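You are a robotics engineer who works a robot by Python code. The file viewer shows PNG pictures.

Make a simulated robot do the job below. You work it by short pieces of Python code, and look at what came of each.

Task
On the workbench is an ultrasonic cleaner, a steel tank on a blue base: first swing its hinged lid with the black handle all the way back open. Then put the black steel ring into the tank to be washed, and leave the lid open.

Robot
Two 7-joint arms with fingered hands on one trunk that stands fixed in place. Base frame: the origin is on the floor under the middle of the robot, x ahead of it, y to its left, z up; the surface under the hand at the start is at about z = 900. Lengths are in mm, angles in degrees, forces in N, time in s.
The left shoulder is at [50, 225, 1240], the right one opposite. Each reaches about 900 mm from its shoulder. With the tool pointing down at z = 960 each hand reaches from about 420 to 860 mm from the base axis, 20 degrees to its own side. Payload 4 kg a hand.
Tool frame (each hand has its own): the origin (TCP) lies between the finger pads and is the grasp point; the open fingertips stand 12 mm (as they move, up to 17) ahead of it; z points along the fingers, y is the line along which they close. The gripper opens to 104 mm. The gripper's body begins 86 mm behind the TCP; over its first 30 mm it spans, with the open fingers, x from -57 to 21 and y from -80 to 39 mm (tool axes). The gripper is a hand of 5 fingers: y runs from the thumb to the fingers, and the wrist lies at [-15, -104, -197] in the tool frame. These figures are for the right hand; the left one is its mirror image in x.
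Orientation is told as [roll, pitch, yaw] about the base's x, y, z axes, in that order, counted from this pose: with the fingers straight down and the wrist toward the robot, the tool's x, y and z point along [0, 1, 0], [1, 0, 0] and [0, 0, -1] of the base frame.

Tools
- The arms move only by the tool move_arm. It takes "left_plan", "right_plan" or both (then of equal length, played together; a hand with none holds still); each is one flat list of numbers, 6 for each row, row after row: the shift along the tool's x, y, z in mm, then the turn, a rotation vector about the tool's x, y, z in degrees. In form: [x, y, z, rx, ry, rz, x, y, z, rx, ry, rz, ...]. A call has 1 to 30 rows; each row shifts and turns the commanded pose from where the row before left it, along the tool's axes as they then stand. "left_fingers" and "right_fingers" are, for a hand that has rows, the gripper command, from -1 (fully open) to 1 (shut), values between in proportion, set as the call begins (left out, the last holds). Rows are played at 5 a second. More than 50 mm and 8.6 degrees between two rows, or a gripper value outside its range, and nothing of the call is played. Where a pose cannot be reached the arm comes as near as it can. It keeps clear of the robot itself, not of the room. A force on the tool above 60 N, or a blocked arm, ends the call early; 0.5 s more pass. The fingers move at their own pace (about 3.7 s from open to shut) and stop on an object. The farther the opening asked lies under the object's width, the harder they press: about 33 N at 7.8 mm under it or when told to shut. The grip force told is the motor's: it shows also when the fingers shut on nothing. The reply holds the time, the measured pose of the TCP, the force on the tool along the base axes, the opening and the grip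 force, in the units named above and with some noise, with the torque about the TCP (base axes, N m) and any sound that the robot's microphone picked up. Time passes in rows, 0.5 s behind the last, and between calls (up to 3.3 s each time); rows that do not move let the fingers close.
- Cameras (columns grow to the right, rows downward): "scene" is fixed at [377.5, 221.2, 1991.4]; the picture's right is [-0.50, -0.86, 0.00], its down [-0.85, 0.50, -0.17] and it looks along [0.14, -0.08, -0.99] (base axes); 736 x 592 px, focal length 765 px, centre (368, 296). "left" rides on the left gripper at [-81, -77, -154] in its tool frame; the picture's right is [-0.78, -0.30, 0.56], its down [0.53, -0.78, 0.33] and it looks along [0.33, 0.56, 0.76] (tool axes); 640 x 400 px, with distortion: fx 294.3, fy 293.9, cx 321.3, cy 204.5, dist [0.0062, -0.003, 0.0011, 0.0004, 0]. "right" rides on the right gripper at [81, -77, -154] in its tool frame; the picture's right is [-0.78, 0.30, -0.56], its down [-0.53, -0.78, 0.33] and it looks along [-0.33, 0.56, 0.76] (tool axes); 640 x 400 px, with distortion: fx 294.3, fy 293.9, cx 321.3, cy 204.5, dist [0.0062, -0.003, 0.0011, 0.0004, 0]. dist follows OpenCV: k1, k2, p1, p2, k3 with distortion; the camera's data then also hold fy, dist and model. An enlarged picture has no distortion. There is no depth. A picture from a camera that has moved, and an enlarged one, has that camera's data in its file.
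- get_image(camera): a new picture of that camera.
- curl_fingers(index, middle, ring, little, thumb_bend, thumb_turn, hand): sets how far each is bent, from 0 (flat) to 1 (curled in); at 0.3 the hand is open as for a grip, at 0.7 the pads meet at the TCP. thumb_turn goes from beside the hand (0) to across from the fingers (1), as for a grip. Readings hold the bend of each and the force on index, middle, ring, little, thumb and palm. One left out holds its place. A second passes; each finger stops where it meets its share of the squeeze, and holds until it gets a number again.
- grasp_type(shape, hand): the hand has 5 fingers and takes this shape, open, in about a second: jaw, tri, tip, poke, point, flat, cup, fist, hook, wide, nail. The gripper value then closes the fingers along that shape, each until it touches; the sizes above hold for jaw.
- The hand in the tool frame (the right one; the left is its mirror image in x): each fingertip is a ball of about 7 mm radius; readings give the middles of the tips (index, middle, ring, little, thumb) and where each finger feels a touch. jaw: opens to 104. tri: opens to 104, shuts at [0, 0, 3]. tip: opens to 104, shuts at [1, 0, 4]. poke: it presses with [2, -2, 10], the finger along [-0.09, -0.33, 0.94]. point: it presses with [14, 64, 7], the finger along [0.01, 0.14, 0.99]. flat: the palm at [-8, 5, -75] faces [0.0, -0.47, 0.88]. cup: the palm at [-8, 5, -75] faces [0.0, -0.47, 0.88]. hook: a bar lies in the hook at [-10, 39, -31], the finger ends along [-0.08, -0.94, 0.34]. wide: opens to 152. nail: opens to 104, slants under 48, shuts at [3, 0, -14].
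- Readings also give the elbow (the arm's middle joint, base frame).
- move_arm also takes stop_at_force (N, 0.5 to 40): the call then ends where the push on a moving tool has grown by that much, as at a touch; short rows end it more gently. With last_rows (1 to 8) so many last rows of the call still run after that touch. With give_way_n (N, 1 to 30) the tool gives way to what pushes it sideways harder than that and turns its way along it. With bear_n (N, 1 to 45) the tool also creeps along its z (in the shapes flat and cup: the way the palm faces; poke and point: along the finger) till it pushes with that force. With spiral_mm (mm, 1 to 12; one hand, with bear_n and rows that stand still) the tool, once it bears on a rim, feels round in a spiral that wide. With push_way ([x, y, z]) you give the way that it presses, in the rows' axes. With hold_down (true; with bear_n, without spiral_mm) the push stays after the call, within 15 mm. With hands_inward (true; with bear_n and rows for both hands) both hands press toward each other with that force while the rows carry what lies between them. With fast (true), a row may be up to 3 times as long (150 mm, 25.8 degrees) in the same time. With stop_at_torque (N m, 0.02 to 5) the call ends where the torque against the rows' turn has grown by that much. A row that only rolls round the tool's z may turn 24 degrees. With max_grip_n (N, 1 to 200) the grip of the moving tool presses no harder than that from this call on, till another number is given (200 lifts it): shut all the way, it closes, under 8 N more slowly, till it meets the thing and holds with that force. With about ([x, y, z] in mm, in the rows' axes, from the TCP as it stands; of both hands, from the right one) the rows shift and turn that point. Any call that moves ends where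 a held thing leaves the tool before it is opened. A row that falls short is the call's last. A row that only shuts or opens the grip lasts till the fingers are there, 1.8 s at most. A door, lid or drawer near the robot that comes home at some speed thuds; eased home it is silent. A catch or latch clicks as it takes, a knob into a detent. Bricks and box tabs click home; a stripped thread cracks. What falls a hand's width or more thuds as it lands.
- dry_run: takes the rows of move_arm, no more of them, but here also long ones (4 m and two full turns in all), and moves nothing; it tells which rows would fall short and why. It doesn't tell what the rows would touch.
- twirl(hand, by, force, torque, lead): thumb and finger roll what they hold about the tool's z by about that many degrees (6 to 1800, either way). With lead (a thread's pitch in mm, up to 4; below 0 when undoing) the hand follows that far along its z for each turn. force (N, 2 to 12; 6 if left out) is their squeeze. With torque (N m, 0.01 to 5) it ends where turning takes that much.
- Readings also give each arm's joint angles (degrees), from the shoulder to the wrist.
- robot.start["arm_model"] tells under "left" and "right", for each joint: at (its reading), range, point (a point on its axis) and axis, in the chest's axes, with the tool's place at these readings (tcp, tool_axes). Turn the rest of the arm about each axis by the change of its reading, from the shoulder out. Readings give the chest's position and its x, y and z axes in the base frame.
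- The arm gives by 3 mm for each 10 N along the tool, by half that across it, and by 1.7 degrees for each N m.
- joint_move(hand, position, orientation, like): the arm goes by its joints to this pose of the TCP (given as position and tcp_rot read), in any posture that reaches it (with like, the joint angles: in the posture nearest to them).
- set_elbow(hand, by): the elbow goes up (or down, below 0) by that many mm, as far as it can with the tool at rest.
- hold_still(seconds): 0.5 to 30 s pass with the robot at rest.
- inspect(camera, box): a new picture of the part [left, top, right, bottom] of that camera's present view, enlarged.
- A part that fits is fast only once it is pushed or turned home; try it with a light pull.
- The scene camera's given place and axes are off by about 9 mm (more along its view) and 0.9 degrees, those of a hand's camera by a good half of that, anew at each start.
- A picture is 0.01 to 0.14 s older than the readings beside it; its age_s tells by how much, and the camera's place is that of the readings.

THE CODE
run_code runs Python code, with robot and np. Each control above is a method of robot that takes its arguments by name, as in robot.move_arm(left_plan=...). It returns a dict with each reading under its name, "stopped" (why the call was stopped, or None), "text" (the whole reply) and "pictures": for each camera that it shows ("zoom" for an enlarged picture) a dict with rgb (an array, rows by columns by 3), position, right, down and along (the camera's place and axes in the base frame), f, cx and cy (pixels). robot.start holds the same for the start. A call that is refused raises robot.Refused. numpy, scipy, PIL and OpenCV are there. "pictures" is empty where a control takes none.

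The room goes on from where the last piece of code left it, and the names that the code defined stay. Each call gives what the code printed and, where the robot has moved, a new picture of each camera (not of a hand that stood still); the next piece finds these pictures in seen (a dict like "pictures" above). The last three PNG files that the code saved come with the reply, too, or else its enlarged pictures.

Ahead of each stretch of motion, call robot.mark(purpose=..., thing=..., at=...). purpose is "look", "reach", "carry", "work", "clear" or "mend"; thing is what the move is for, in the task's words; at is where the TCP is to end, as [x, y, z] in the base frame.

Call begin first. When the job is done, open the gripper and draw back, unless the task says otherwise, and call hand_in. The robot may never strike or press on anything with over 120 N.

Request:
begin()

```text
The code runs in /workdir/runs/start0.
clock: 0.0
left_position: [461.7, 432.6, 1374.9]
left_tcp_rot: [0.0, 0.0, 22.7]
left_ft_force: [0.0, 0.6, -0.2]
left_ft_torque: [-0.02, 0.01, -0.03]
left_width: 103.5
left_finger_force: 0.2
left_shape: jaw
left_bend: [0.3, 0.3, 0.3, 0.3, 0.3, 0.97]
left_finger forces: [0.0, 0.0, 0.0, 0.1, 0.0, 0.0]
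left_fingertips: [[-6.2, 57.8, 2.6], [10.9, 58.2, 4.2], [28.1, 60.7, -0.4], [43.0, 56.1, -19.0], [-0.2, -59.3, 1.8]]
left_joint angles: [-5.5, 121.2, 37.7, 94.9, 100.5, -87.1, 42.8]
left_elbow: [85.4, 517.4, 1429.6]
right_position: [491.1, -0.2, 1420.1]
right_tcp_rot: [0.1, 0.0, 22.7]
right_ft_force: [-0.2, 0.0, -0.1]
right_ft_torque: [0.02, 0.0, -0.03]
right_width: 103.8
right_finger_force: 0.2
right_shape: jaw
right_bend: [0.3, 0.3, 0.3, 0.3, 0.3, 0.97]
right_finger forces: [0.1, 0.0, 0.0, 0.0, 0.0, 0.0]
right_fingertips: [[6.4, 57.8, 4.0], [-10.8, 59.1, 4.2], [-27.8, 58.7, 0.6], [-42.5, 57.1, -19.2], [0.3, -59.1, 2.5]]
right_joint angles: [123.4, 18.7, -69.4, 81.6, 91.9, -97.8, 45.1]
right_elbow: [329.9, -321.4, 1429.7]
chest position: [-0.6, 0.2, 1240.9]
chest axes: [[1.0, 0.0, 0.0], [0.0, 1.0, 0.0], [0.0, 0.0, 1.0]]
at 0 s; pictures: scene, right, left
```

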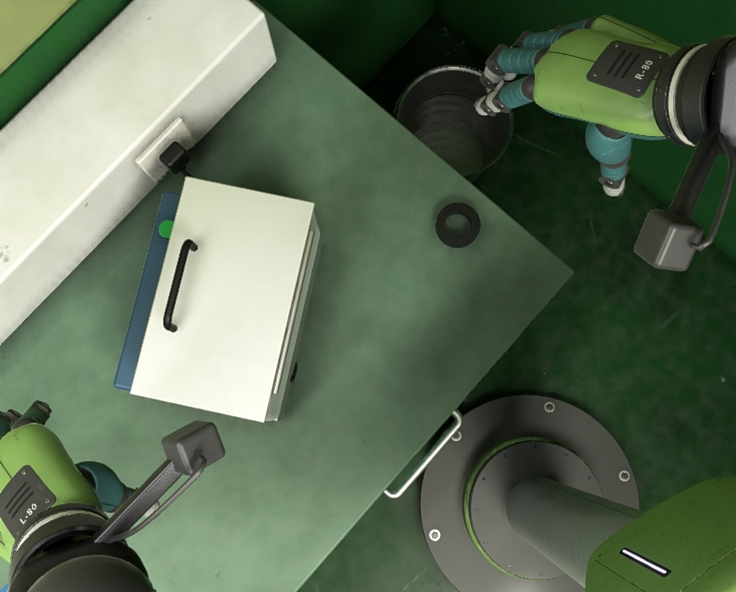

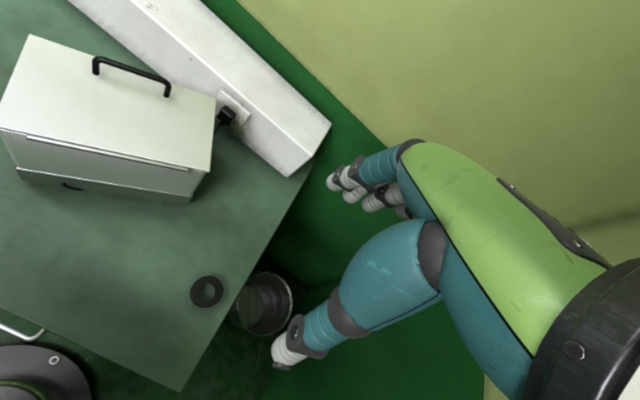

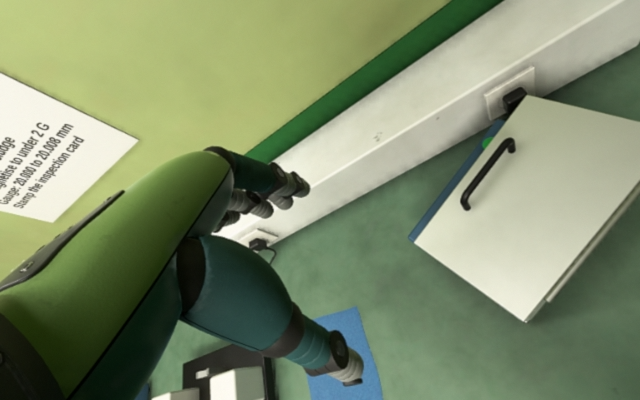

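```python
from PIL import Image
import cv2
st=robot.start
print(st.keys())
for k,p in st['pictures'].items():
    print(k,{a:(b if a!='rgb' else b.shape) for a,b in p.items()})
print(st['arm_model'])
z1=robot.inspect(camera='scene',box=[90,150,350,440])
z2=robot.inspect(camera='right',box=[0,10,260,230])
z3=robot.inspect(camera='left',box=[390,70,640,340])
for z in (z1,z2,z3):
    print({a:(b if a!='rgb' else b.shape) for a,b in z['pictures']['zoom'].items()})
```

```text
dict_keys(['stopped', 'text', 'clock', 'left_position', 'left_tcp_rot', 'left_ft_force', 'left_ft_torque', 'left_width', 'left_finger_force', 'left_shape', 'left_bend', 'left_finger forces', 'left_fingertips', 'left_joint angles', 'left_elbow', 'right_position', 'right_tcp_rot', 'right_ft_force', 'right_ft_torque', 'right_width', 'right_finger_force', 'right_shape', 'right_bend', 'right_finger forces', 'right_fingertips', 'right_joint angles', 'right_elbow', 'chest position', 'chest axes', 'pictures', 'arm_model'])
scene {'position': array([ 377.5,  221.2, 1991.4]), 'right': array([-0.5044, -0.8635,  0.    ]), 'down': array([-0.8516,  0.4974, -0.1655]), 'along': array([ 0.1429, -0.0835, -0.9862]), 'f': 765.1, 'cx': 368.0, 'cy': 296.0, 'age_s': 0.043, 'rgb': (592, 736, 3)}
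right {'position': array([ 390.2,   45.2, 1573. ]), 'right': array([ 0.5714, -0.6051,  0.5544]), 'down': array([-0.5128, -0.7907, -0.3344]), 'along': array([ 0.6407, -0.0932, -0.7621]), 'f': 294.3, 'cx': 321.3, 'cy': 204.5, 'fy': 293.9, 'dist': array([ 0.0062, -0.003 ,  0.0011,  0.0004,  0.    ]), 'model': 'radial', 'age_s': 0.033, 'rgb': (400, 640, 3)}
left {'position': array([ 422.7,  327.9, 1529.4]), 'right': array([ 0.0277, -0.83  , -0.557 ]), 'down': array([-0.9223,  0.1936, -0.3344]), 'along': array([ 0.3855,  0.523 , -0.7603]), 'f': 294.3, 'cx': 321.3, 'cy': 204.5, 'fy': 293.9, 'dist': array([ 0.0062, -0.003 ,  0.0011,  0.0004,  0.    ]), 'model': 'radial', 'age_s': 0.023, 'rgb': (400, 640, 3)}
{'left': {'at': [-5.45, 121.19, 37.74, 94.89, 100.51, -87.08, 42.84], 'range': [[-66.0, 170.0], [-23.0, 147.0], [-147.0, 147.0], [2.0, 144.0], [-164.0, 164.0], [-115.0, 115.0], [-172.0, 172.0]], 'point': [[50.0, 155.0, 0.0], [50.0, 225.0, 0.0], [55.2, 314.8, 54.1], [84.0, 518.1, 189.4], [174.0, 493.5, 242.7], [360.2, 406.3, 332.6], [390.7, 419.0, 288.6]], 'axis': [[0.0, -1.0, 0.0], [0.9955, 0.0, -0.0951], [-0.0492, -0.8554, -0.5155], [0.545, 0.4095, -0.7316], [-0.8297, 0.3888, -0.4005], [-0.2178, -0.8862, -0.409], [-0.5555, -0.232, 0.7985]], 'slides': [False, False, False, False, False, False, False], 'tcp': [462.4, 432.7, 135.3], 'tool_axes': [[-0.3859, 0.9225, -0.0004], [0.9225, 0.3859, 0.0002], [0.0003, -0.0003, -1.0]]}, 'right': {'at': [123.45, 18.71, -69.4, 81.6, 91.92, -97.79, 45.06], 'range': [[-66.0, 170.0], [-23.0, 147.0], [-147.0, 147.0], [2.0, 144.0], [-164.0, 164.0], [-115.0, 115.0], [-172.0, 172.0]], 'point': [[50.0, -155.0, 0.0], [50.0, -225.0, 0.0], [133.0, -258.7, 54.8], [327.7, -319.6, 191.9], [361.3, -240.8, 256.9], [399.8, -54.5, 375.9], [430.3, -41.8, 332.0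]], 'axis': [[0.0, -1.0, 0.0], [0.5512, 0.0, -0.8344], [0.7903, -0.3208, 0.522], [-0.6101, -0.3332, 0.7188], [0.1715, 0.8302, 0.5305], [0.7935, -0.4355, 0.425], [0.5552, 0.2322, -0.7986]], 'slides': [False, False, False, False, False, False, False], 'tcp': [490.4, -0.3, 178.7], 'tool_axes': [[-0.3842, 0.9233, 0.0014], [0.9233, 0.3842, 0.0], [-0.0005, 0.0013, -1.0]]}}
{'position': array([ 377.5,  221.2, 1991.4]), 'right': array([-0.5044, -0.8635,  0.    ]), 'down': array([-0.8516,  0.4974, -0.1655]), 'along': array([ 0.1429, -0.0835, -0.9862]), 'f': 1561.9, 'cx': 670.1, 'cy': 298.0, 'age_s': 0.043, 'rgb': (592, 736, 3)}
{'position': array([ 390.2,   45.2, 1573. ]), 'right': array([ 0.5714, -0.6051,  0.5544]), 'down': array([-0.5128, -0.7907, -0.3344]), 'along': array([ 0.6407, -0.0932, -0.7621]), 'f': 528.7, 'cx': 599.1, 'cy': 350.9, 'age_s': 0.033, 'rgb': (397, 640, 3)}
{'position': array([ 422.7,  327.9, 1529.4]), 'right': array([ 0.0277, -0.83  , -0.557 ]), 'down': array([-0.9223,  0.1936, -0.3344]), 'along': array([ 0.3855,  0.523 , -0.7603]), 'f': 432.6, 'cx': 149.7, 'cy': 197.9, 'age_s': 0.023, 'rgb': (397, 640, 3)}
at 0 s; pictures: 002_zoom.png, 003_zoom.png, 004_zoom.png
```

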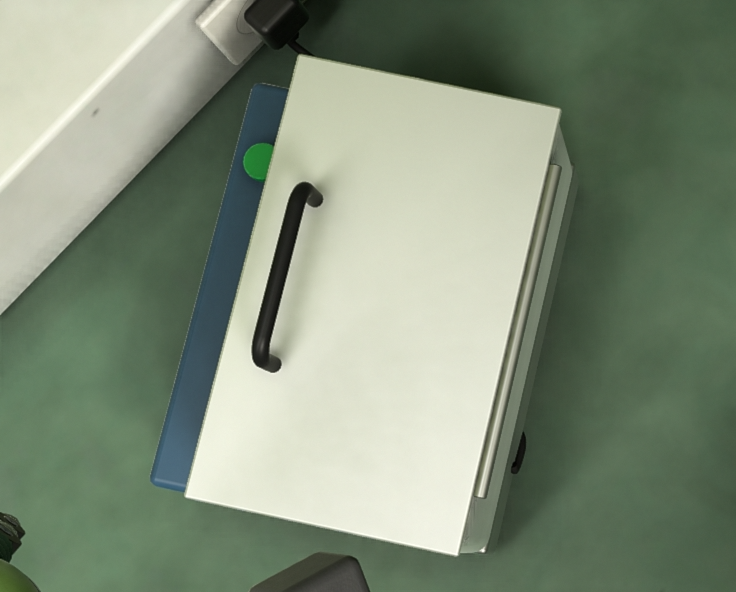

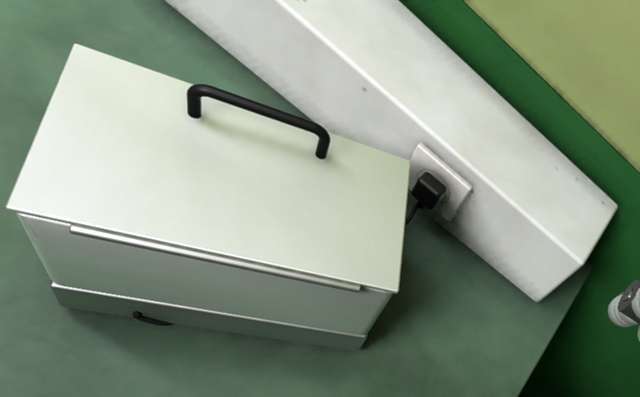

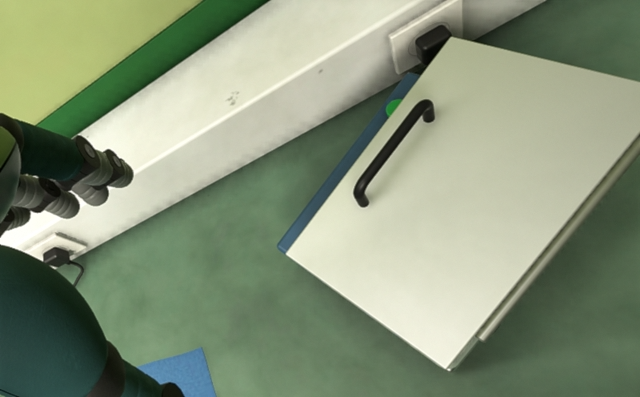

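```python
def ray(p,uv):
    if 'dist' in p and p.get('dist') is not None:
        K=np.array([[p['f'],0,p['cx']],[0,p['fy'],p['cy']],[0,0,1]])
        x,y=cv2.undistortPoints(np.array([[uv]],float),K,np.array(p['dist']))[0,0]
    else:
        x=(uv[0]-p['cx'])/p['f']; y=(uv[1]-p['cy'])/p['f']
    d=np.array(p['right'])*x+np.array(p['down'])*y+np.array(p['along'])
    return np.array(p['position'],float),d/np.linalg.norm(d)
def tri(obs):
    A=np.zeros((3,3));b=np.zeros(3);rs=[ray(p,uv) for p,uv in obs]
    for o,d in rs:
        M=np.eye(3)-np.outer(d,d);A+=M;b+=M@o
    X=np.linalg.solve(A,b)
    return X.round(1),[round(float(np.linalg.norm(np.cross(X-o,d))),1) for o,d in rs]
def onz(p,uv,z):
    o,d=ray(p,uv);return (o+d*(z-o[2])/d[2]).round(1)
def proj(p,X):
    v=np.array(X,float)-p['position'];z=v@p['along']
    return np.array([p['cx']+p['f']*(v@p['right'])/z,p['cy']+p.get('fy',p['f'])*(v@p['down'])/z])
S,R,L=[z['pictures']['zoom'] for z in (z1,z2,z3)]
pts={'FR':[(S,(299,55)),(R,(410,161)),(L,(451,37))],
'FL':[(S,(185,497)),(R,(75,44)),(L,(286,253))],
'HL':[(S,(457,555)),(R,(7,207)),(L,(447,368))],
'HR':[(S,(561,108)),(R,(398,291))],
'footR':[(S,(316,200)),(R,(321,155)),(L,(429,118))],
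'footL':[(S,(274,365)),(R,(195,114)),(L,(363,202))],
'hingeR':[(S,(555,166)),(R,(360,288))],
'hingeL':[(S,(481,497)),(R,(70,228)),(L,(481,340))],
'topR':[(S,(303,191)),(R,(324,129)),(L,(425,104))],
'topL':[(S,(261,358)),(R,(194,90)),(L,(359,190))],
}
for k,v in pts.items(): print(k,tri(v), tri(v[:2]))
z4=robot.inspect(camera='scene',box=[410,180,510,270])
z5=robot.inspect(camera='right',box=[165,255,250,325])
z6=robot.inspect(camera='right',box=[80,40,190,110])
```

```text
FR (array([ 740.8,  270.3, 1099. ]), [8.8, 4.4, 5.0]) (array([ 733.2,  264.5, 1115.7]), [5.3, 5.3])
FL (array([ 542.8,  443.7, 1112.1]), [6.0, 0.8, 6.5]) (array([ 541.7,  435.8, 1120.8]), [1.0, 1.0])
HL (array([ 438.9,  330.3, 1110. ]), [8.1, 2.0, 7.4]) (array([ 438.4,  320.1, 1128.9]), [0.0, 0.0])
HR (array([ 623.7,  149.8, 1130. ]), [5.7, 5.7]) (array([ 623.7,  149.8, 1130. ]), [5.7, 5.7])
footR (array([ 657.1,  303. , 1103.8]), [8.6, 3.2, 6.2]) (array([ 650.7,  295. , 1122.6]), [3.7, 3.7])
footL (array([ 584. ,  368.4, 1107.8]), [7.9, 1.5, 7.0]) (array([ 580.3,  358.8, 1123.5]), [1.9, 1.9])
hingeR (array([ 596.9,  168.6, 1129. ]), [4.6, 4.6]) (array([ 596.9,  168.6, 1129. ]), [4.6, 4.6])
hingeL (array([ 459.5,  304.5, 1107.4]), [9.3, 2.3, 8.1]) (array([ 458.2,  293.4, 1131.1]), [0.9, 0.9])
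topR (array([ 653.7,  304.4, 1139.7]), [9.1, 3.8, 7.4]) (array([ 647.3,  295.5, 1159.6]), [3.3, 3.3])
topL (array([ 583.8,  367.2, 1138.2]), [7.2, 1.3, 6.2]) (array([ 580.5,  358.8, 1151.2]), [2.1, 2.1])
at 0 s; pictures: 005_zoom.png, 006_zoom.png, 007_zoom.png
```

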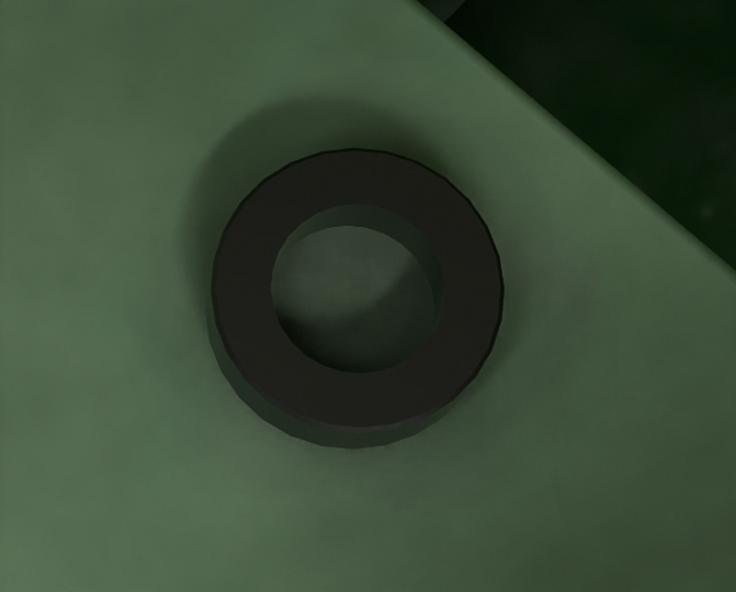

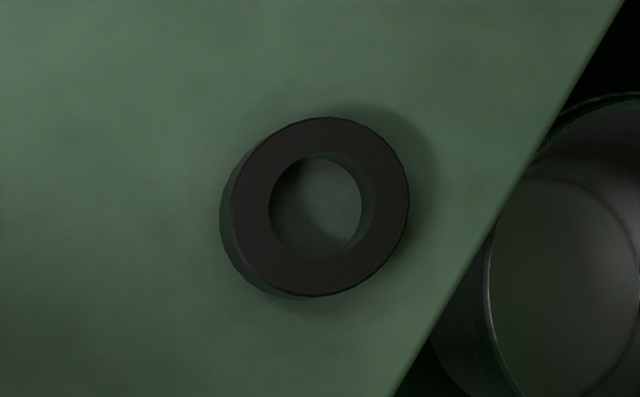

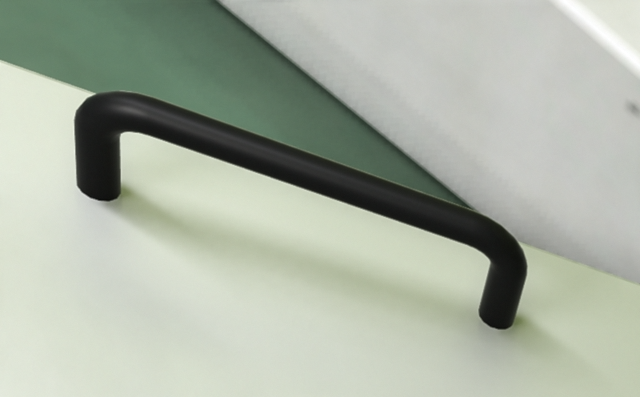

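```python
def zoom(cam,box): return robot.inspect(camera=cam,box=[int(b) for b in box])['pictures']['zoom']
from scipy.spatial.transform import Rotation as Rot
R0=np.array([[0,1,0],[1,0,0],[0,0,-1.]]).T
def toolR(rpy): return Rot.from_euler('xyz',rpy,degrees=True).as_matrix()@R0
def rpy_of(Rm): return Rot.from_matrix(Rm@R0.T).as_euler('xyz',degrees=True)
def mark_img(p,Xs,name,r=4):
    im=np.ascontiguousarray(p['rgb'].copy())
    for X in Xs:
        u=proj(p,X);cv2.circle(im,(int(round(u[0])),int(round(u[1]))),r,(255,0,0),1)
    Image.fromarray(im).save(name)
tipsR=[np.array(st['right_position'])+toolR(st['right_tcp_rot'])@np.array(t) for t in st['right_fingertips']]
tipsL=[np.array(st['left_position'])+toolR(st['left_tcp_rot'])@np.array(t) for t in st['left_fingertips']]
a=zoom('scene',[460,40,660,210]); mark_img(a,tipsR,'a.png')
b=zoom('scene',[400,370,670,592]); 
circ=[[r*np.cos(t),r*np.sin(t),0] for t in np.linspace(0,6.28,60) for r in (0,280)]
mark_img(b,circ,'b.png',2)
c=zoom('scene',[0,380,160,520]); mark_img(c,tipsL,'c.png')
```

```text
at 0 s; pictures: a.png, b.png, c.png
```

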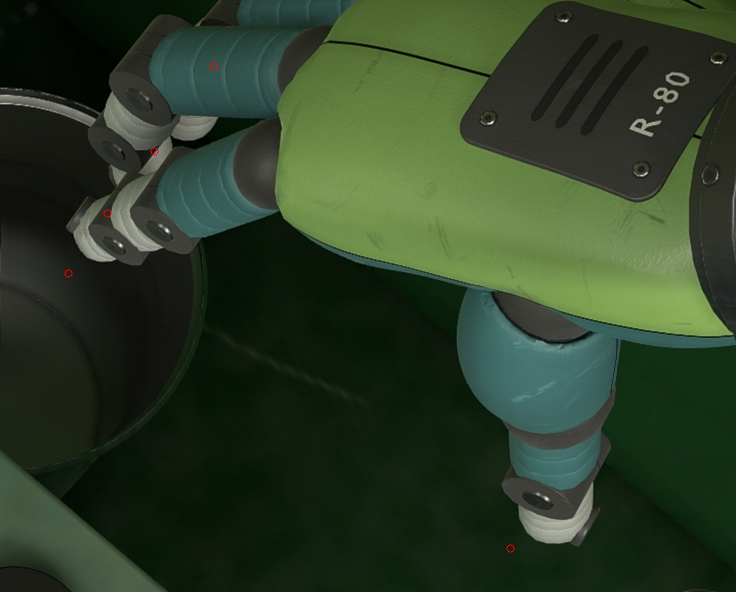

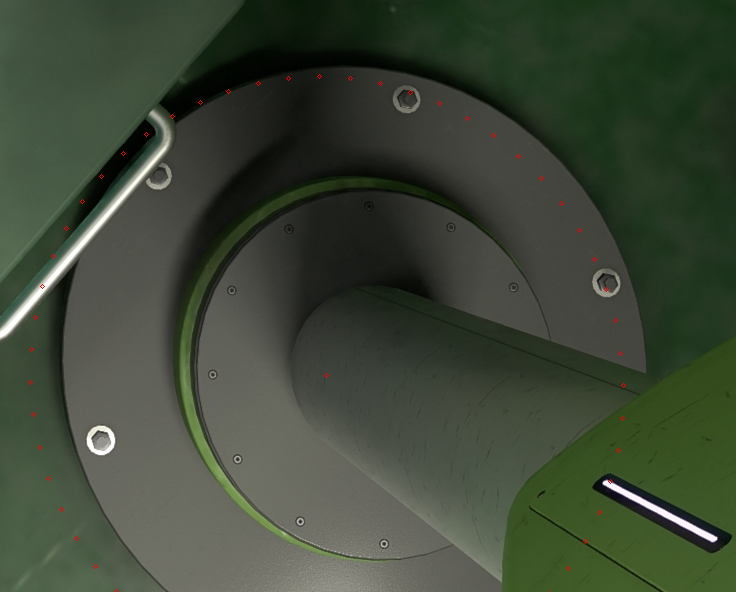

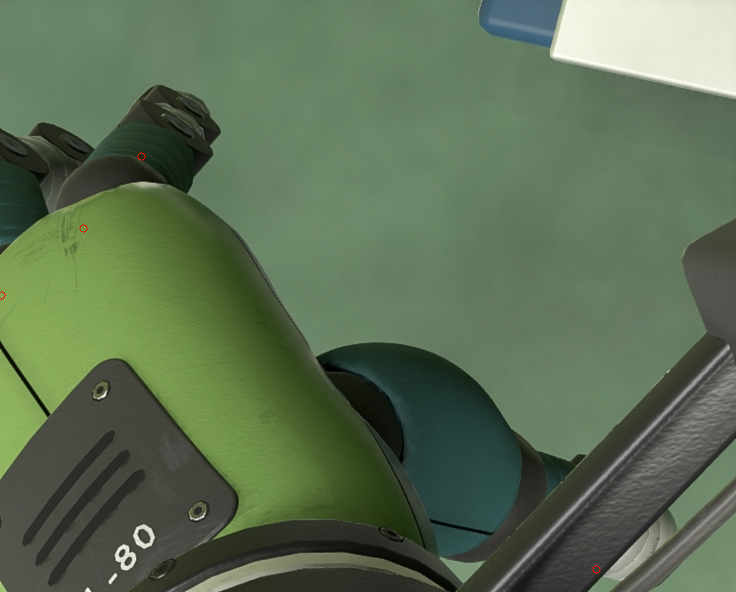

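```python
d=zoom('right',[250,140,430,390]); mark_img(d,tipsR,'a.png')
e=zoom('left',[220,150,400,400]); mark_img(e,tipsL,'b.png')
f=zoom('right',[0,280,220,400]); mark_img(f,circ,'c.png',2)
print([proj(d,t).round(1) for t in tipsR],[proj(e,t).round(1) for t in tipsL],d['f'],e['f'])
```

```text
[array([312. ,  77.4]), array([339.7,  95.2]), array([370.2, 112. ]), array([421.7, 117.8]), array([233.9, 350.9])] [array([315.4,  62.5]), array([290.3,  82.6]), array([257.2,  94.3]), array([208.8, 106.1]), array([394.7, 334.9])] 467.8 467.9
at 0 s; pictures: a.png, b.png, c.png
```

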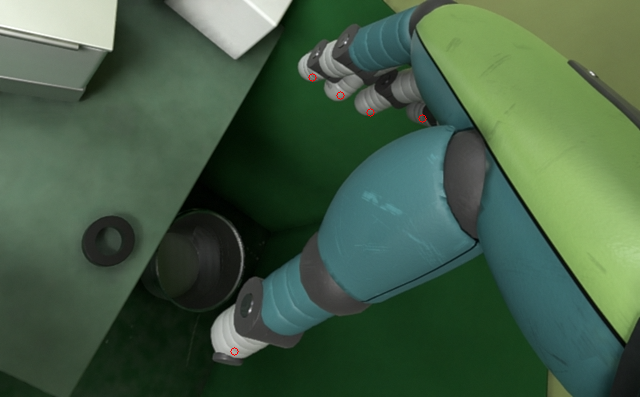

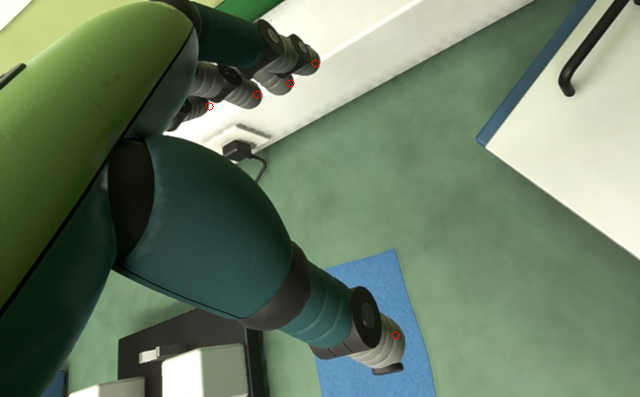

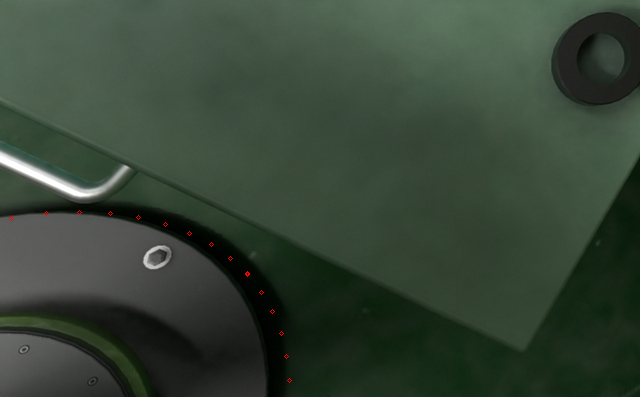

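```python
from scipy.optimize import least_squares
P0=st['pictures']
def tag(p,cam,rd=None):
    p=dict(p);p['cam']=cam
    return p
def corr(p,c):
    # c: 6 params in camera frame
    M=np.array([p['right'],p['down'],p['along']]).T
    q=dict(p);q['position']=np.array(p['position'])+M@c[:3]
    M2=M@Rot.from_rotvec(c[3:],degrees=True).as_matrix()
    q['right'],q['down'],q['along']=M2.T
    return q
def undist(p,uv):
    if p.get('dist') is not None:
        K=np.array([[p['f'],0,p['cx']],[0,p['fy'],p['cy']],[0,0,1]])
        return cv2.undistortPoints(np.array([[uv]],float),K,np.array(p['dist']),P=K)[0,0]
    return np.array(uv,float)
S4=z4['pictures']['zoom'];R5=z5['pictures']['zoom'];R6=z6['pictures']['zoom']
for p in (S,a,b,c,S4,P0['scene']):p['cam']='scene'
for p in (R,d,f,R5,R6,P0['right']):p['cam']='right'
for p in (L,e,P0['left']):p['cam']='left'
free={k:list(v) for k,v in pts.items()}
free['ring']=[(S4,(357,288)),(R5,(321,205))]
free['tcorner']=[(P0['scene'],(574,271)),(f,(524,350))]
free['bolt']=[(b,(406,99)),(f,(157,257))]
free['screw1']=[(b,(289,229)),(f,(24,349))]
free['screw2']=[(b,(369,206)),(f,(93,381))]
free['spot']=[(S,(95,113)),(R,(364,89)),(L,(320,71))]
free['ductc']=[(P0['scene'],(276,62)),(R,(537,302))]
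known=[(a,(550,512),tipsR[4],1.5),(a,(105,231),tipsR[0],1.5),(c,(632,546),tipsL[4],3),
(d,(312,67),tipsR[0],1.2),(d,(338,85),tipsR[1],1.2),(d,(368,101),tipsR[2],1.2),(d,(232,337),tipsR[4],1.2),
(e,(305,62),tipsL[0],1.2),(e,(279,81),tipsL[1],1.2),(e,(247,95),tipsL[2],1.2),(e,(384,346),tipsL[4],1.2),
(b,((101+606)/2,(440+283)/2),np.array([0,0,20.]),5)]
cams=['scene','right','left']
def solve(free,known,cons):
    names=list(free)
    x0=np.concatenate([np.zeros(18)]+[tri(free[k])[0] for k in names])
    def res(x,show=False):
        C={k:x[6*i:6*i+6] for i,k in enumerate(cams)}
        X={k:x[18+3*i:21+3*i] for i,k in enumerate(names)}
        r=[C['scene']/np.array([6,6,10,.6,.6,.6]),C['right']/np.array([3,3,4,.35,.35,.35]),C['left']/np.array([3,3,4,.35,.35,.35])]
        for k in names:
            for p,uv in free[k]:
                q=corr(p,C[p['cam']]);z=(X[k]-q['position'])@q['along']
                s=np.hypot(1.0,0.6*p['f']/z)*(3 if k.startswith('top') else 1)
                ee=(proj(q,X[k])-undist(p,uv))/s;r.append(ee)
                if show and abs(ee).max()>2:print(k,p['cam'],ee.round(1))
        for p,uv,Xk,s in known:
            q=corr(p,C[p['cam']]);z=(Xk-q['position'])@q['along']
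            ee=(proj(q,Xk)-undist(p,uv))*z/p['f']/s;r.append(ee)
            if show and abs(ee).max()>2:print('known',p['cam'],uv,ee.round(1))
        r.append(cons(X))
        return np.concatenate(r)
    s=least_squares(res,x0,loss='soft_l1');res(s.x,True)
    C={k:s.x[6*i:6*i+6] for i,k in enumerate(cams)}
    X={k:s.x[18+3*i:21+3*i] for i,k in enumerate(names)}
    return C,X
def cons(X):
    zs=np.array([X[k][2] for k in ('FR','FL','HL','HR','footR','footL')])
    return np.concatenate([(zs-zs.mean())/1,[(X['tcorner'][2]-900)/5,(X['ductc'][2]-X['tcorner'][2])/300]])
C,X=solve(free,known,cons)
for k in C:print(k,C[k].round(2))
for k in X:print(k,X[k].round(1))
for i,j in (('FR','FL'),('HR','HL'),('FR','HR'),('FL','HL'),('footR','footL'),('hingeR','hingeL')):
    v=X[i]-X[j];print(i,j,np.linalg.norm(v).round(1),np.degrees(np.arctan2(v[1],v[0])).round(1))
```

```text
tcorner scene [3.4 1.1]
bolt scene [ -1.1 -84.7]
screw2 scene [-16.8  -0.9]
screw2 right [-0.2 19.3]
scene [-0.06  1.3   9.94 -0.47 -0.64  0.33]
right [-0.37  3.02 -1.25 -0.47  0.29 -0.45]
left [ 3.94 -0.82  6.29 -0.21  0.06 -0.2 ]
FR [ 746.5  273.6 1083.3]
FL [ 548.4  455.4 1083.5]
HL [ 439.8  337.  1083.9]
HR [ 637.9  155.3 1083.5]
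footR [ 663.4  307.5 1083.5]
footL [ 589.8  375.6 1083.5]
hingeR [ 610.4  175.7 1079.4]
hingeL [ 460.9  309.8 1083.7]
topR [ 659.6  308.7 1121.3]
topL [ 589.2  374.1 1116.3]
ring [559.3 -24.9 886.1]
tcorner [ 409.5 -131.7  899.5]
bolt [ 354.7   47.5 1260.8]
screw1 [206.9  60.9 610. ]
screw2 [174.4 -10.6 404.9]
spot [ 808.2  409.1 1014.1]
ductc [918.4  79.8 887. ]
FR FL 268.8 -42.5
HR HL 268.8 -42.5
FR HR 160.5 47.5
FL HL 160.6 47.5
footR footL 100.3 -42.8
hingeR hingeL 200.9 -41.9
at 0 s; pictures: none, as the robot has not moved
```

```python
cc=lambda p:corr(p,C[p['cam']])
print([onz(cc(b),u,20) for u in ((406,99),(606,283),(101,440),(159,175))], onz(cc(f),(157,257),20))
print([onz(cc(b),u,90) for u in ((289,229),(369,206),(451,227),(513,287),(300,521),(237,459),(384,544))], [onz(cc(f),u,90) for u in ((24,349),(93,381))])
```

```text
[array([ 179.9, -167.7,   20. ]), array([ -58.2, -236.4,   20. ]), array([ 59.6, 243.8,  20. ]), array([238.3,  71.1,  20. ])] [226.2  65.7  20. ]
[array([142.4,   0.3,  90. ]), array([123. , -73.1,  90. ]), array([  69.6, -126.9,   90. ]), array([  -3.2, -146.1,   90. ]), array([-77.6, 126.9,  90. ]), array([ -4.3, 147.1,  90. ]), array([-131.6,   73.3,   90. ])] [array([109. ,  70.1,  90. ]), array([129. ,  -4.7,  90. ])]
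at 0 s; pictures: none, as the robot has not moved
```

```python
free['bolt']=[(b,(159,175)),(f,(157,257))]
free['screw1']=[(b,(232,290)),(f,(24,349))]
free['screw2']=[(b,(289,229)),(f,(93,381))]
def cons(X):
    zs=np.array([X[k][2] for k in ('FR','FL','HL','HR','footR','footL')])
    return np.concatenate([(zs-zs.mean())/1,[(X['tcorner'][2]-900)/5,(X['ductc'][2]-X['tcorner'][2])/10,(X['ring'][2]-X['tcorner'][2]-18)/4,(X['bolt'][2]-25)/15,(X['screw1'][2]-X['screw2'][2])]])
C,X=solve(free,known,cons)
for k in C:print(k,C[k].round(2))
for k in X:print(k,X[k].round(1))
for i,j in (('FR','FL'),('HR','HL'),('FR','HR'),('FL','HL'),('footR','footL'),('hingeR','hingeL')):
    v=X[i]-X[j];print(i,j,np.linalg.norm(v).round(1),np.degrees(np.arctan2(v[1],v[0])).round(1))
g=zoom('right',[0,115,60,155]);g['cam']='right'
h=zoom('right',[165,150,230,210]);h['cam']='right'
i_=zoom('left',[505,270,585,335]);i_['cam']='left'
```

```text
scene [-3.32  0.68  5.84 -0.5  -0.41  0.38]
right [-0.93  4.9  -0.12 -0.05  0.37 -0.4 ]
left [ 3.97 -0.4   5.84 -0.06  0.03 -0.3 ]
FR [ 746.1  273.6 1086.4]
FL [ 548.6  455.  1086.3]
HL [ 440.5  336.7 1086.4]
HR [ 637.7  155.4 1086.6]
footR [ 663.2  307.5 1086.6]
footL [ 589.8  375.4 1086.5]
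hingeR [ 609.4  175.6 1085.2]
hingeL [ 461.7  309.7 1085.3]
topR [ 659.3  308.6 1124.5]
topL [ 589.2  374.  1118.9]
ring [553.8 -19.3 918.9]
tcorner [ 412.7 -129.5  900.9]
bolt [235.8  69.4  32.5]
screw1 [123.2  73.2 121.9]
screw2 [142.9   0.8 121.8]
spot [ 805.8  407.9 1021.1]
ductc [910.4  81.1 903.6]
FR FL 268.2 -42.6
HR HL 267.9 -42.6
FR HR 160.4 47.5
FL HL 160.2 47.6
footR footL 100.0 -42.8
hingeR hingeL 199.5 -42.2
at 0 s; pictures: 014_zoom.png, 015_zoom.png, 016_zoom.png
```

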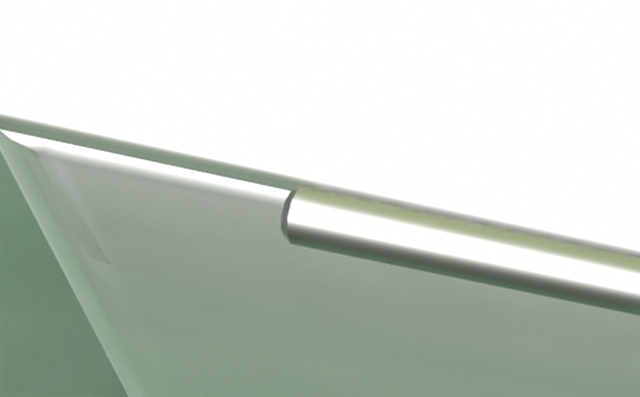

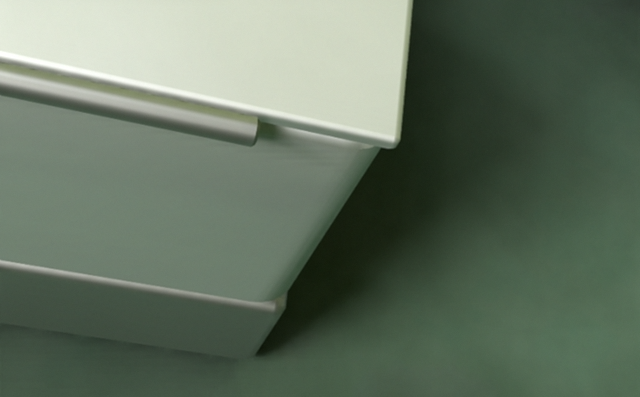

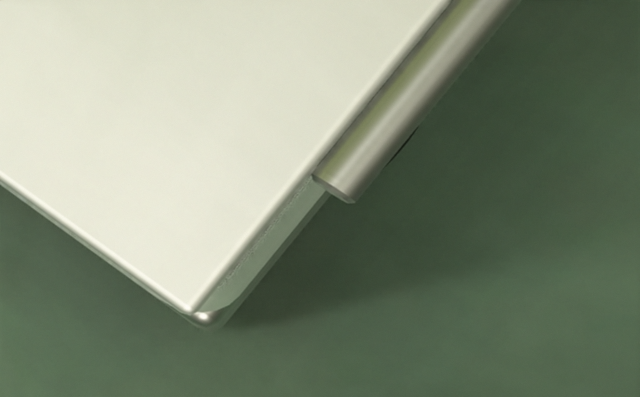

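```python
ang=np.radians(47.45);U=np.array([np.cos(ang),np.sin(ang),0]);V=np.array([np.sin(ang),-np.cos(ang),0]);Z=np.array([0,0,1.])
E=(X['HL']+X['HR'])/2
def loc(P,O=None):
    O=E if O is None else O
    q=np.array(P)-O;return np.array([q@U,q@V,P[2]]).round(1)
def onplane(p,uv,P,n):
    o,dd=ray(p,uv);return o+dd*((P-o)@n)/(dd@n)
print('hingeL',loc(tri([(cc(g),(290,215)),(cc(i_),(334,188)),(cc(S),(481,497))])[0]))
print('hingeR',loc(tri([(cc(h),(256,130)),(cc(S),(555,166))])[0]))
F=(X['footR']+X['footL'])/2;print('foot',loc(F))
for uv in ((160,119),(300,169),(450,222)):print('bar',loc(onplane(cc(R6),uv,F,U)))
for uv in ((300,152),(300,188),(76,150),(120,150),(99,188),(497,318)):print('bar edge',loc(onplane(cc(R6),uv,F,U)))
print('bar S',loc(onz(cc(S),(280,272),1122)),'L',loc(onz(cc(L),(390,148),1122)))
print('base bottom',loc(onz(cc(h),(255,356),901)));Pb=onz(cc(h),(255,356),901)
print('base top',loc(onplane(cc(h),(278,306),Pb,U)))
o1=[onz(cc(S4),u,919) for u in ((211,288),(504,288),(357,148),(357,428),(271,288),(443,288))]
print(np.linalg.norm(o1[0]-o1[1]),np.linalg.norm(o1[2]-o1[3]),np.linalg.norm(o1[4]-o1[5]))
for zz in (899,901,903):print(o1[3],onz(cc(S4),(352,448),zz))
print('table edge',onz(cc(P0['scene']),(297,591),901))
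AM=st['arm_model'];CH=np.array([0,0,1240.])
def fk(side,q):
    m=AM[side];Rm=np.eye(3);t=np.zeros(3);P=[];A=[]
    for j in range(7):
        p=Rm@np.array(m['point'][j])+t;ax=Rm@np.array(m['axis'][j]);ax/=np.linalg.norm(ax)
        P.append(p+CH);A.append(ax)
        Q=Rot.from_rotvec(ax*np.radians(q[j]-m['at'][j])).as_matrix()
        Rm=Q@Rm;t=Q@(t-p)+p
    return Rm@np.array(m['tcp'])+t+CH,Rm@np.array(m['tool_axes']).T,np.array(P),np.array(A)
def ik(side,q,p,Rt,it=30):
    q=np.array(q,float);rg=np.array(AM[side]['range'])
    for _ in range(it):
        t,Rm,P,A=fk(side,q)
        er=np.concatenate([(p-t)/1000,Rot.from_matrix(Rt@Rm.T).as_rotvec()*.3])
        if np.linalg.norm(er)<1e-4:break
        J=np.vstack([np.cross(A,t-P).T/1000,A.T*.3])
        dq=J.T@np.linalg.solve(J@J.T+1e-4*np.eye(6),er)
        q=np.clip(q+np.degrees(dq),rg[:,0]+2,rg[:,1]-2)
    return q,np.linalg.norm(er)*1000
print(fk('left',st['left_joint angles'])[:3])
```

```text
hingeL [  -4.9  -99.8 1084. ]
hingeR [  -4.4   99.2 1084.8]
foot [ 1.2940e+02 -2.0000e-01  1.0865e+03]
bar [ 129.4  -36.5 1122.1]
bar [ 129.4   -4.6 1121.6]
bar [ 129.4   32.5 1121.4]
bar edge [ 129.4   -5.  1128.3]
bar edge [ 129.4   -4.1 1114. ]
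bar edge [ 129.4  -55.1 1098.7]
bar edge [ 129.4  -45.4 1104.6]
bar edge [ 129.4  -50.3 1086.2]
bar edge [ 129.4   50.  1086.1]
bar S [ 1.288e+02 -6.000e-01  1.122e+03] L [ 128.4   -3.4 1122. ]
base bottom [  5.2 135.4 901. ]
base top [  5.2 132.7 948. ]
63.67770410434096 62.63625148426434 37.35264381539814
[527.3  -3.  919. ] [526.8  -3.9 899. ]
[527.3  -3.  919. ] [526.5  -3.5 901. ]
[527.3  -3.  919. ] [526.2  -3.1 903. ]
table edge [233.3 432.3 901. ]
(array([ 462.4418178 ,  432.85506639, 1374.67688827]), array([[-3.85779594e-01,  9.22549023e-01, -1.64498640e-03],
       [ 9.22549676e-01,  3.85780839e-01,  6.11588087e-04],
       [ 1.19134430e-03, -1.24262343e-03, -9.99998550e-01]]), array([[  50.        ,  155.        , 1240.        ],
       [  50.        ,  225.        , 1240.        ],
       [  55.24871317,  314.79051289, 1294.11104144],
       [  84.1777999 ,  518.07224551, 1429.4109495 ],
       [ 174.26514294,  493.47550997, 1482.56470031],
       [ 360.62225606,  406.28843794, 1572.15114382],
       [ 391.03832554,  419.02455456, 1528.10350994]]))
at 0 s; pictures: none, as the robot has not moved
```

```python
H=E-4.6*U;H[2]=1084.5
def W(u,v,z):
    p=H+u*U+v*V;p[2]=z;return p
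def lidpt(th,a,n,v=0):
    t=np.radians(th);return H+(a*np.cos(t)-n*np.sin(t))*U+(a*np.sin(t)+n*np.cos(t))*Z+v*V
def ori(yaw,pitch=0,roll=0):
    # pitch>0: fingers point outward along the yaw direction
    return Rot.from_euler('z',yaw,degrees=True).as_matrix()@Rot.from_euler('y',-pitch,degrees=True).as_matrix()@Rot.from_euler('x',roll,degrees=True).as_matrix()@R0
from scipy.spatial.transform import Slerp
def rows_of(p,Rm,poses):
    out=[]
    for q,Q in poses:
        out+=list(Rm.T@(q-p))+list(Rot.from_matrix(Rm.T@Q).as_rotvec(degrees=True));p,Rm=q,Q
    return [float(x) for x in out]
def line(p,Rm,q,Q,n):
    sl=Slerp([0,1],Rot.from_matrix([Rm,Q]))
    return [(p+(q-p)*s,sl(s).as_matrix()) for s in np.arange(1,n+1)/n]
def gpose(th,pitch,depth=5,v=-12):
    Q=ori(47.45,pitch);return lidpt(th,133.8,37,v)+depth*Q[:,2],Q
pR=np.array(st['right_position']);RR=toolR(st['right_tcp_rot']);pL=np.array(st['left_position']);RL=toolR(st['left_tcp_rot'])
def sim(side,q,poses,every=1):
    for k,(p,Q) in enumerate(poses):
        q,er=ik(side,q,p,Q);t,_,P,_=fk(side,q)
        if k%every==every-1:print(p.round(),q.round(),'el',P[3].round(),'wr',P[5].round(),round(er,1))
    return q
g0,Q0=gpose(0,22)
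path=line(pR,RR,g0-60*Q0[:,2],Q0,6)+[(g0,Q0)]+[gpose(t,np.interp(t,[0,40,110],[22,55,75])) for t in range(10,121,10)]
sim('right',st['right_joint angles'],path)
print(robot.dry_run(right_plan=rows_of(pR,RR,path))['text'])
ring=np.array([553.8,-19.3,912]);Qr=ori(-30)
pathL=line(pL,RL,np.array([554,-19,1100.]),Qr,8);pathL+=line(*pathL[-1],ring,Qr,3)
pathL+=line(*pathL[-1],np.array([580,60,1170.]),ori(-35),3)
pathL+=line(*pathL[-1],W(85,0,1170),ori(-55),4)
pathL+=line(*pathL[-1],W(85,0,965),ori(-55),3)
sim('left',st['left_joint angles'],pathL)
print(robot.dry_run(left_plan=rows_of(pL,RL,pathL))['text'])
```

```text
[ 510.   56. 1379.] [119.  15. -71.  84.  87. -89.  46.] el [ 347. -296. 1412.] wr [ 413.  -13. 1569.] 0.1
[ 529.  111. 1338.] [115.  10. -74.  83.  81. -81.  47.] el [ 364. -268. 1390.] wr [ 428.   29. 1520.] 0.1
[ 547.  167. 1296.] [110.   5. -77.  81.  75. -72.  47.] el [ 377. -236. 1365.] wr [ 443.   71. 1470.] 0.1
[ 566.  223. 1255.] [106.  -1. -79.  76.  69. -64.  45.] el [ 386. -199. 1338.] wr [ 461.  113. 1419.] 0.1
[ 585.  278. 1214.] [101.  -8. -82.  68.  64. -55.  42.] el [ 387. -156. 1308.] wr [ 479.  155. 1368.] 0.0
[ 604.  334. 1172.] [ 96. -16. -84.  55.  62. -44.  36.] el [ 378. -107. 1277.] wr [ 499.  198. 1316.] 0.0
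[ 619.  351. 1117.] [ 91. -21. -87.  47.  61. -39.  33.] el [ 370.  -82. 1246.] wr [ 515.  215. 1261.] 0.0
[ 614.  345. 1140.] [ 92. -15. -89.  58.  46. -35.  50.] el [ 383. -115. 1250.] wr [ 496.  195. 1258.] 0.0
[ 606.  336. 1161.] [ 90. -10. -88.  68.  28. -35.  64.] el [ 391. -143. 1239.] wr [ 478.  176. 1250.] 0.0
[ 596.  325. 1180.] [ 85.  -6. -84.  76.  11. -36.  72.] el [ 394. -166. 1212.] wr [ 461.  156. 1239.] 0.0
[ 583.  312. 1196.] [ 79.  -3. -80.  83.  -4. -37.  78.] el [ 392. -185. 1176.] wr [ 444.  138. 1223.] 0.0
[ 569.  296. 1208.] [ 77.  -1. -79.  89.  -8. -39.  79.] el [ 392. -201. 1166.] wr [ 430.  122. 1225.] 0.0
[ 554.  280. 1216.] [ 75.   2. -78.  94. -12. -41.  80.] el [ 390. -218. 1154.] wr [ 414.  105. 1222.] 0.0
[ 538.  262. 1221.] [ 73.   5. -77. 100. -16. -43.  80.] el [ 386. -234. 1139.] wr [ 398.   88. 1215.] 0.0
[ 521.  244. 1221.] [ 69.   7. -76. 105. -21. -44.  81.] el [ 379. -250. 1121.] wr [ 382.   70. 1204.] 0.0
[ 505.  227. 1217.] [ 66.  10. -76. 110. -27. -44.  83.] el [ 369. -265. 1101.] wr [ 367.   54. 1189.] 0.0
[ 490.  210. 1208.] [ 61.  12. -75. 113. -33. -44.  84.] el [ 356. -279. 1078.] wr [ 352.   38. 1169.] 0.0
[ 476.  195. 1196.] [ 56.  14. -75. 116. -41. -43.  87.] el [ 339. -293. 1053.] wr [ 340.   25. 1146.] 0.0
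[ 464.  181. 1181.] [ 53.  17. -76. 119. -44. -43.  87.] el [ 326. -307. 1041.] wr [ 327.   11. 1131.] 0.0
every row is in reach
right fingertips at the last pose, as now bent (base frame): [[471.0, 198.0, 1234.0], [484.0, 188.0, 1235.0], [494.0, 174.0, 1236.0], [492.0, 149.0, 1239.0], [454.0, 171.0, 1122.0]]
[ 473.  376. 1341.] [ -9. 122.  39. 103. 102. -81.  46.] el [  96.  515. 1431.] wr [ 369.  362. 1538.] 0.1
[ 485.  320. 1306.] [-14. 125.  41. 108. 102. -74.  50.] el [ 115.  506. 1440.] wr [ 379.  317. 1503.] 0.1
[ 496.  263. 1272.] [-20. 129.  43. 112. 102. -66.  52.] el [ 142.  489. 1452.] wr [ 391.  273. 1469.] 0.1
[ 508.  207. 1237.] [-26. 135.  45. 114. 100. -58.  55.] el [ 175.  465. 1463.] wr [ 405.  228. 1435.] 0.1
[ 519.  150. 1203.] [-33. 141.  47. 114.  97. -51.  58.] el [ 214.  433. 1470.] wr [ 419.  184. 1400.] 0.1
[ 531.   94. 1169.] [-44. 145.  56. 112.  90. -51.  60.] el [ 264.  412. 1445.] wr [ 436.  141. 1366.] 2.7
[ 542.   37. 1134.] [-63. 145.  72. 108.  80. -58.  58.] el [ 317.  410. 1372.] wr [ 458.  113. 1334.] 26.9
[ 554.  -19. 1100.] [-64. 145.  71. 104.  78. -53.  57.] el [ 320.  410. 1365.] wr [ 483.  125. 1327.] 108.6
[ 554.  -19. 1037.] [-64. 145.  64. 105.  69. -46.  65.] el [ 321.  411. 1362.] wr [ 484.  135. 1281.] 134.3
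[554. -19. 975.] [-64. 145.  57. 106.  58. -40.  75.] el [ 321.  412. 1360.] wr [ 485.  151. 1242.] 173.8
[554. -19. 912.] [-64. 145.  50. 106.  46. -37.  88.] el [ 321.  413. 1358.] wr [ 487.  169. 1210.] 224.8
[563.   7. 998.] [-64. 145.  57. 105.  66. -39.  65.] el [ 321.  412. 1360.] wr [ 492.  153. 1247.] 127.7
[ 571.   34. 1084.] [-64. 145.  66. 102.  82. -45.  45.] el [ 321.  411. 1363.] wr [ 497.  139. 1298.] 50.6
[ 580.   60. 1170.] [-61. 145.  72.  97.  96. -53.  30.] el [ 314.  410. 1377.] wr [ 504.  140. 1368.] 9.3
[ 583.  121. 1170.] [-63. 137.  74.  97. 101. -54.  15.] el [ 294.  447. 1358.] wr [ 513.  200. 1367.] 0.1
[ 587.  183. 1170.] [-64. 131.  75.  94. 108. -56.  -2.] el [ 270.  478. 1342.] wr [ 524.  267. 1367.] 0.1
[ 590.  244. 1170.] [-64. 126.  74.  89. 116. -60. -19.] el [ 250.  498. 1331.] wr [ 534.  334. 1367.] 0.1
[ 594.  305. 1170.] [-64. 123.  73.  82. 123. -66. -35.] el [ 237.  509. 1325.] wr [ 546.  400. 1367.] 0.1
[ 594.  305. 1102.] [-64. 122.  62.  85. 127. -55. -40.] el [ 236.  512. 1320.] wr [ 546.  400. 1299.] 0.1
[ 594.  305. 1033.] [-64. 125.  50.  86. 134. -44. -47.] el [ 246.  505. 1321.] wr [ 546.  400. 1231.] 0.7
[594. 305. 965.] [-64. 130.  36.  84. 151. -33. -62.] el [ 269.  484. 1329.] wr [ 547.  400. 1171.] 12.0
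left hand would fall short: row 8, 9, 10, 11, 12, 13 (row 8: joint 1, 2 at its end (1 is at the shoulder); short by 68.0 mm and 6.0 degrees; another posture of the arm reaches the last pose)
left fingertips at the last pose, as now bent (base frame): [[623.0, 254.0, 962.0], [637.0, 263.0, 961.0], [652.0, 272.0, 965.0], [662.0, 283.0, 984.0], [561.0, 354.0, 963.0]]
at 0 s; pictures: scene
```

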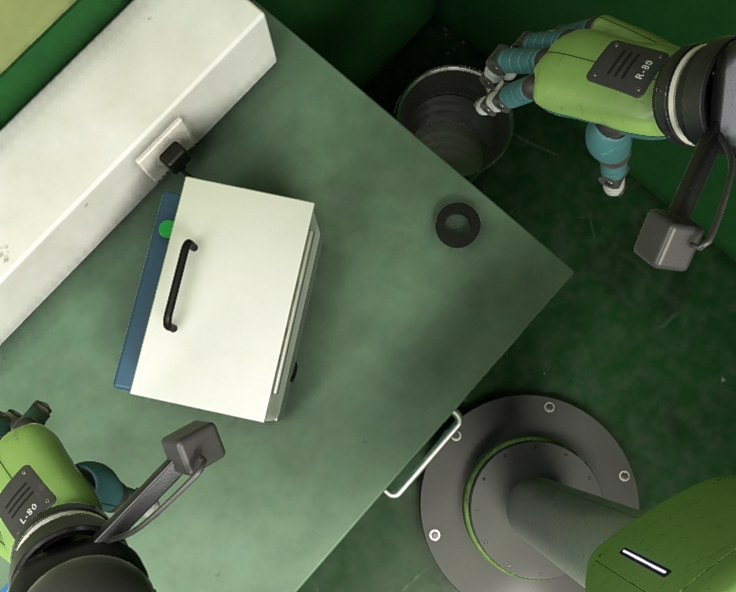

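```python
def swivel(side,q):
    _,_,P,_=fk(side,q);s,el,w=P[1],P[3],P[5];n=(w-s)/np.linalg.norm(w-s)
    out=np.cross(Z,n)*(1 if side=='left' else -1);out/=np.linalg.norm(out);up=Z-n*n[2];up/=np.linalg.norm(up)
    return np.degrees(np.arctan2((el-s)@up,(el-s)@out))
def iksw(side,q0,p,Q,sw):
    rg=np.array(AM[side]['range'])
    def r(q):
        t,Rm,_,_=fk(side,q)
        return np.concatenate([p-t,Rot.from_matrix(Q@Rm.T).as_rotvec()*300,[(swivel(side,q)-sw)*.05]])
    s=least_squares(r,np.clip(q0,rg[:,0]+3,rg[:,1]-3),bounds=(rg[:,0]+2,rg[:,1]-2))
    return s.x,np.linalg.norm(s.fun[:6])
def lidcloud(th): return np.array([lidpt(th,a_,0,v) for a_ in np.linspace(0,165,12) for v in np.linspace(-134,134,19)]+[lidpt(th,134,40,v) for v in np.linspace(-55,55,7)])
def segd(Pc,A_,B_):
    t=np.clip((Pc-A_)@(B_-A_)/((B_-A_)@(B_-A_)),0,1);return np.linalg.norm(Pc-A_-t[:,None]*(B_-A_),axis=1).min()
def clear(side,q,th):
    _,_,P,_=fk(side,q);c_=lidcloud(th);return round(min(segd(c_,P[1],P[3]),segd(c_,P[3],P[5]),segd(c_,P[5],P[6])))
qm=np.array([90,10,90,90,-70,-30,0.])
for nm,p,Q in (('ring-30',ring,ori(-30)),('ring-55',ring,ori(-55)),('ring0',ring,ori(0)),('tank',W(85,0,965),ori(-55)),('over',W(85,0,1150),ori(-55)),('overlid',W(-50,50,1280),ori(-45))):
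    for sw in (-60,-30,0,30,50,70):
      for q5,q6 in ((90,-50),):
        qm[4]=q5;qm[5]=q6
        q,er=iksw('left',qm,p,Q,sw)
        print(nm,sw,round(swivel('left',q)),q.round(),round(er,1),fk('left',q)[2][3].round(),clear('left',q,0),clear('left',q,110))
```

```text
ring-30 -60 127 [ 91. -21. 145.  40.  78.  54. 122.] 177.4 [ 381.  110. 1231.] 37 29
ring-30 -30 127 [ 91. -21. 145.  40.  78.  54. 122.] 177.4 [ 381.  110. 1231.] 37 29
ring-30 0 127 [ 91. -21. 145.  40.  79.  54. 122.] 177.4 [ 381.  110. 1231.] 36 28
ring-30 30 127 [ 91. -21. 145.  40.  79.  54. 122.] 177.4 [ 381.  110. 1231.] 36 28
ring-30 50 127 [ 91. -21. 145.  40.  79.  54. 122.] 177.4 [ 381.  110. 1231.] 36 28
ring-30 70 127 [ 91. -21. 145.  40.  79.  54. 122.] 177.4 [ 381.  110. 1231.] 36 28
ring-55 -60 128 [ 94. -21. 145.  49.  91.  65.  88.] 141.1 [ 381.  110. 1246.] 3 3
ring-55 -30 128 [ 94. -21. 145.  49.  91.  65.  88.] 141.1 [ 381.  110. 1246.] 3 3
ring-55 0 128 [ 94. -21. 145.  49.  91.  65.  88.] 141.1 [ 381.  110. 1246.] 3 3
ring-55 30 128 [ 94. -21. 145.  49.  91.  65.  88.] 141.1 [ 381.  110. 1246.] 3 3
ring-55 50 128 [ 94. -21. 145.  49.  91.  65.  88.] 141.1 [ 381.  110. 1246.] 3 3
ring-55 70 128 [ 94. -21. 145.  49.  91.  65.  88.] 141.1 [ 381.  110. 1246.] 3 3
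ring0 -60 125 [ 87. -21. 145.  27.  52.  49. 170.] 207.0 [ 380.  110. 1208.] 77 62
ring0 -30 125 [ 87. -21. 145.  27.  52.  49. 170.] 207.0 [ 380.  110. 1208.] 77 62
ring0 0 125 [ 87. -21. 145.  27.  52.  49. 170.] 207.0 [ 380.  110. 1208.] 77 62
ring0 30 125 [ 87. -21. 145.  27.  52.  49. 170.] 207.0 [ 380.  110. 1208.] 77 62
ring0 50 125 [ 87. -21. 145.  27.  52.  49. 170.] 207.0 [ 380.  110. 1208.] 77 62
ring0 70 125 [ 87. -21. 145.  27.  52.  49. 170.] 207.0 [ 380.  110. 1208.] 77 62
tank -60 123 [116.  -3. 145.  84.  87.  65.  52.] 0.0 [ 373.  216. 1376.] 23 57
tank -30 123 [116.  -3. 145.  84.  87.  65.  52.] 0.0 [ 373.  216. 1376.] 23 57
tank 0 123 [116.  -3. 145.  84.  87.  65.  52.] 0.0 [ 373.  216. 1376.] 23 57
tank 30 123 [116.  -3. 145.  84.  87.  65.  52.] 0.0 [ 373.  216. 1376.] 23 57
tank 50 123 [116.  -3. 145.  84.  87.  65.  52.] 0.0 [ 373.  216. 1376.] 23 57
tank 70 123 [116.  -3. 145.  84.  87.  65.  52.] 0.0 [ 373.  216. 1376.] 23 57
over -60 116 [136.  -3. 145.  83.  68.  71.  70.] 0.1 [ 305.  217. 1481.] 180 171
over -30 116 [136.  -3. 145.  83.  68.  71.  70.] 0.0 [ 305.  217. 1481.] 180 171
over 0 116 [136.  -3. 145.  83.  68.  71.  70.] 0.0 [ 305.  217. 1481.] 180 171
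over 30 116 [136.  -3. 145.  83.  68.  71.  70.] 0.0 [ 305.  217. 1481.] 180 171
over 50 116 [136.  -3. 145.  83.  68.  71.  70.] 0.0 [ 305.  217. 1481.] 180 171
over 70 116 [136.  -3. 145.  83.  68.  71.  70.] 0.0 [ 305.  217. 1481.] 180 171
overlid -60 126 [154. -21. 145.  91.  70.  77.  92.] 24.5 [ 212.  110. 1529.] 342 203
overlid -30 126 [154. -21. 145.  91.  70.  77.  92.] 24.5 [ 212.  110. 1529.] 342 203
overlid 0 126 [154. -21. 145.  91.  70.  77.  92.] 24.5 [ 212.  110. 1529.] 342 203
overlid 30 126 [154. -21. 145.  91.  70.  77.  92.] 24.5 [ 212.  110. 1529.] 342 203
overlid 50 126 [154. -21. 145.  91.  70.  77.  92.] 24.5 [ 212.  110. 1529.] 342 203
overlid 70 126 [154. -21. 145.  91.  70.  77.  92.] 24.5 [ 212.  110. 1529.] 342 203
at 0 s; pictures: none, as the robot has not moved
```

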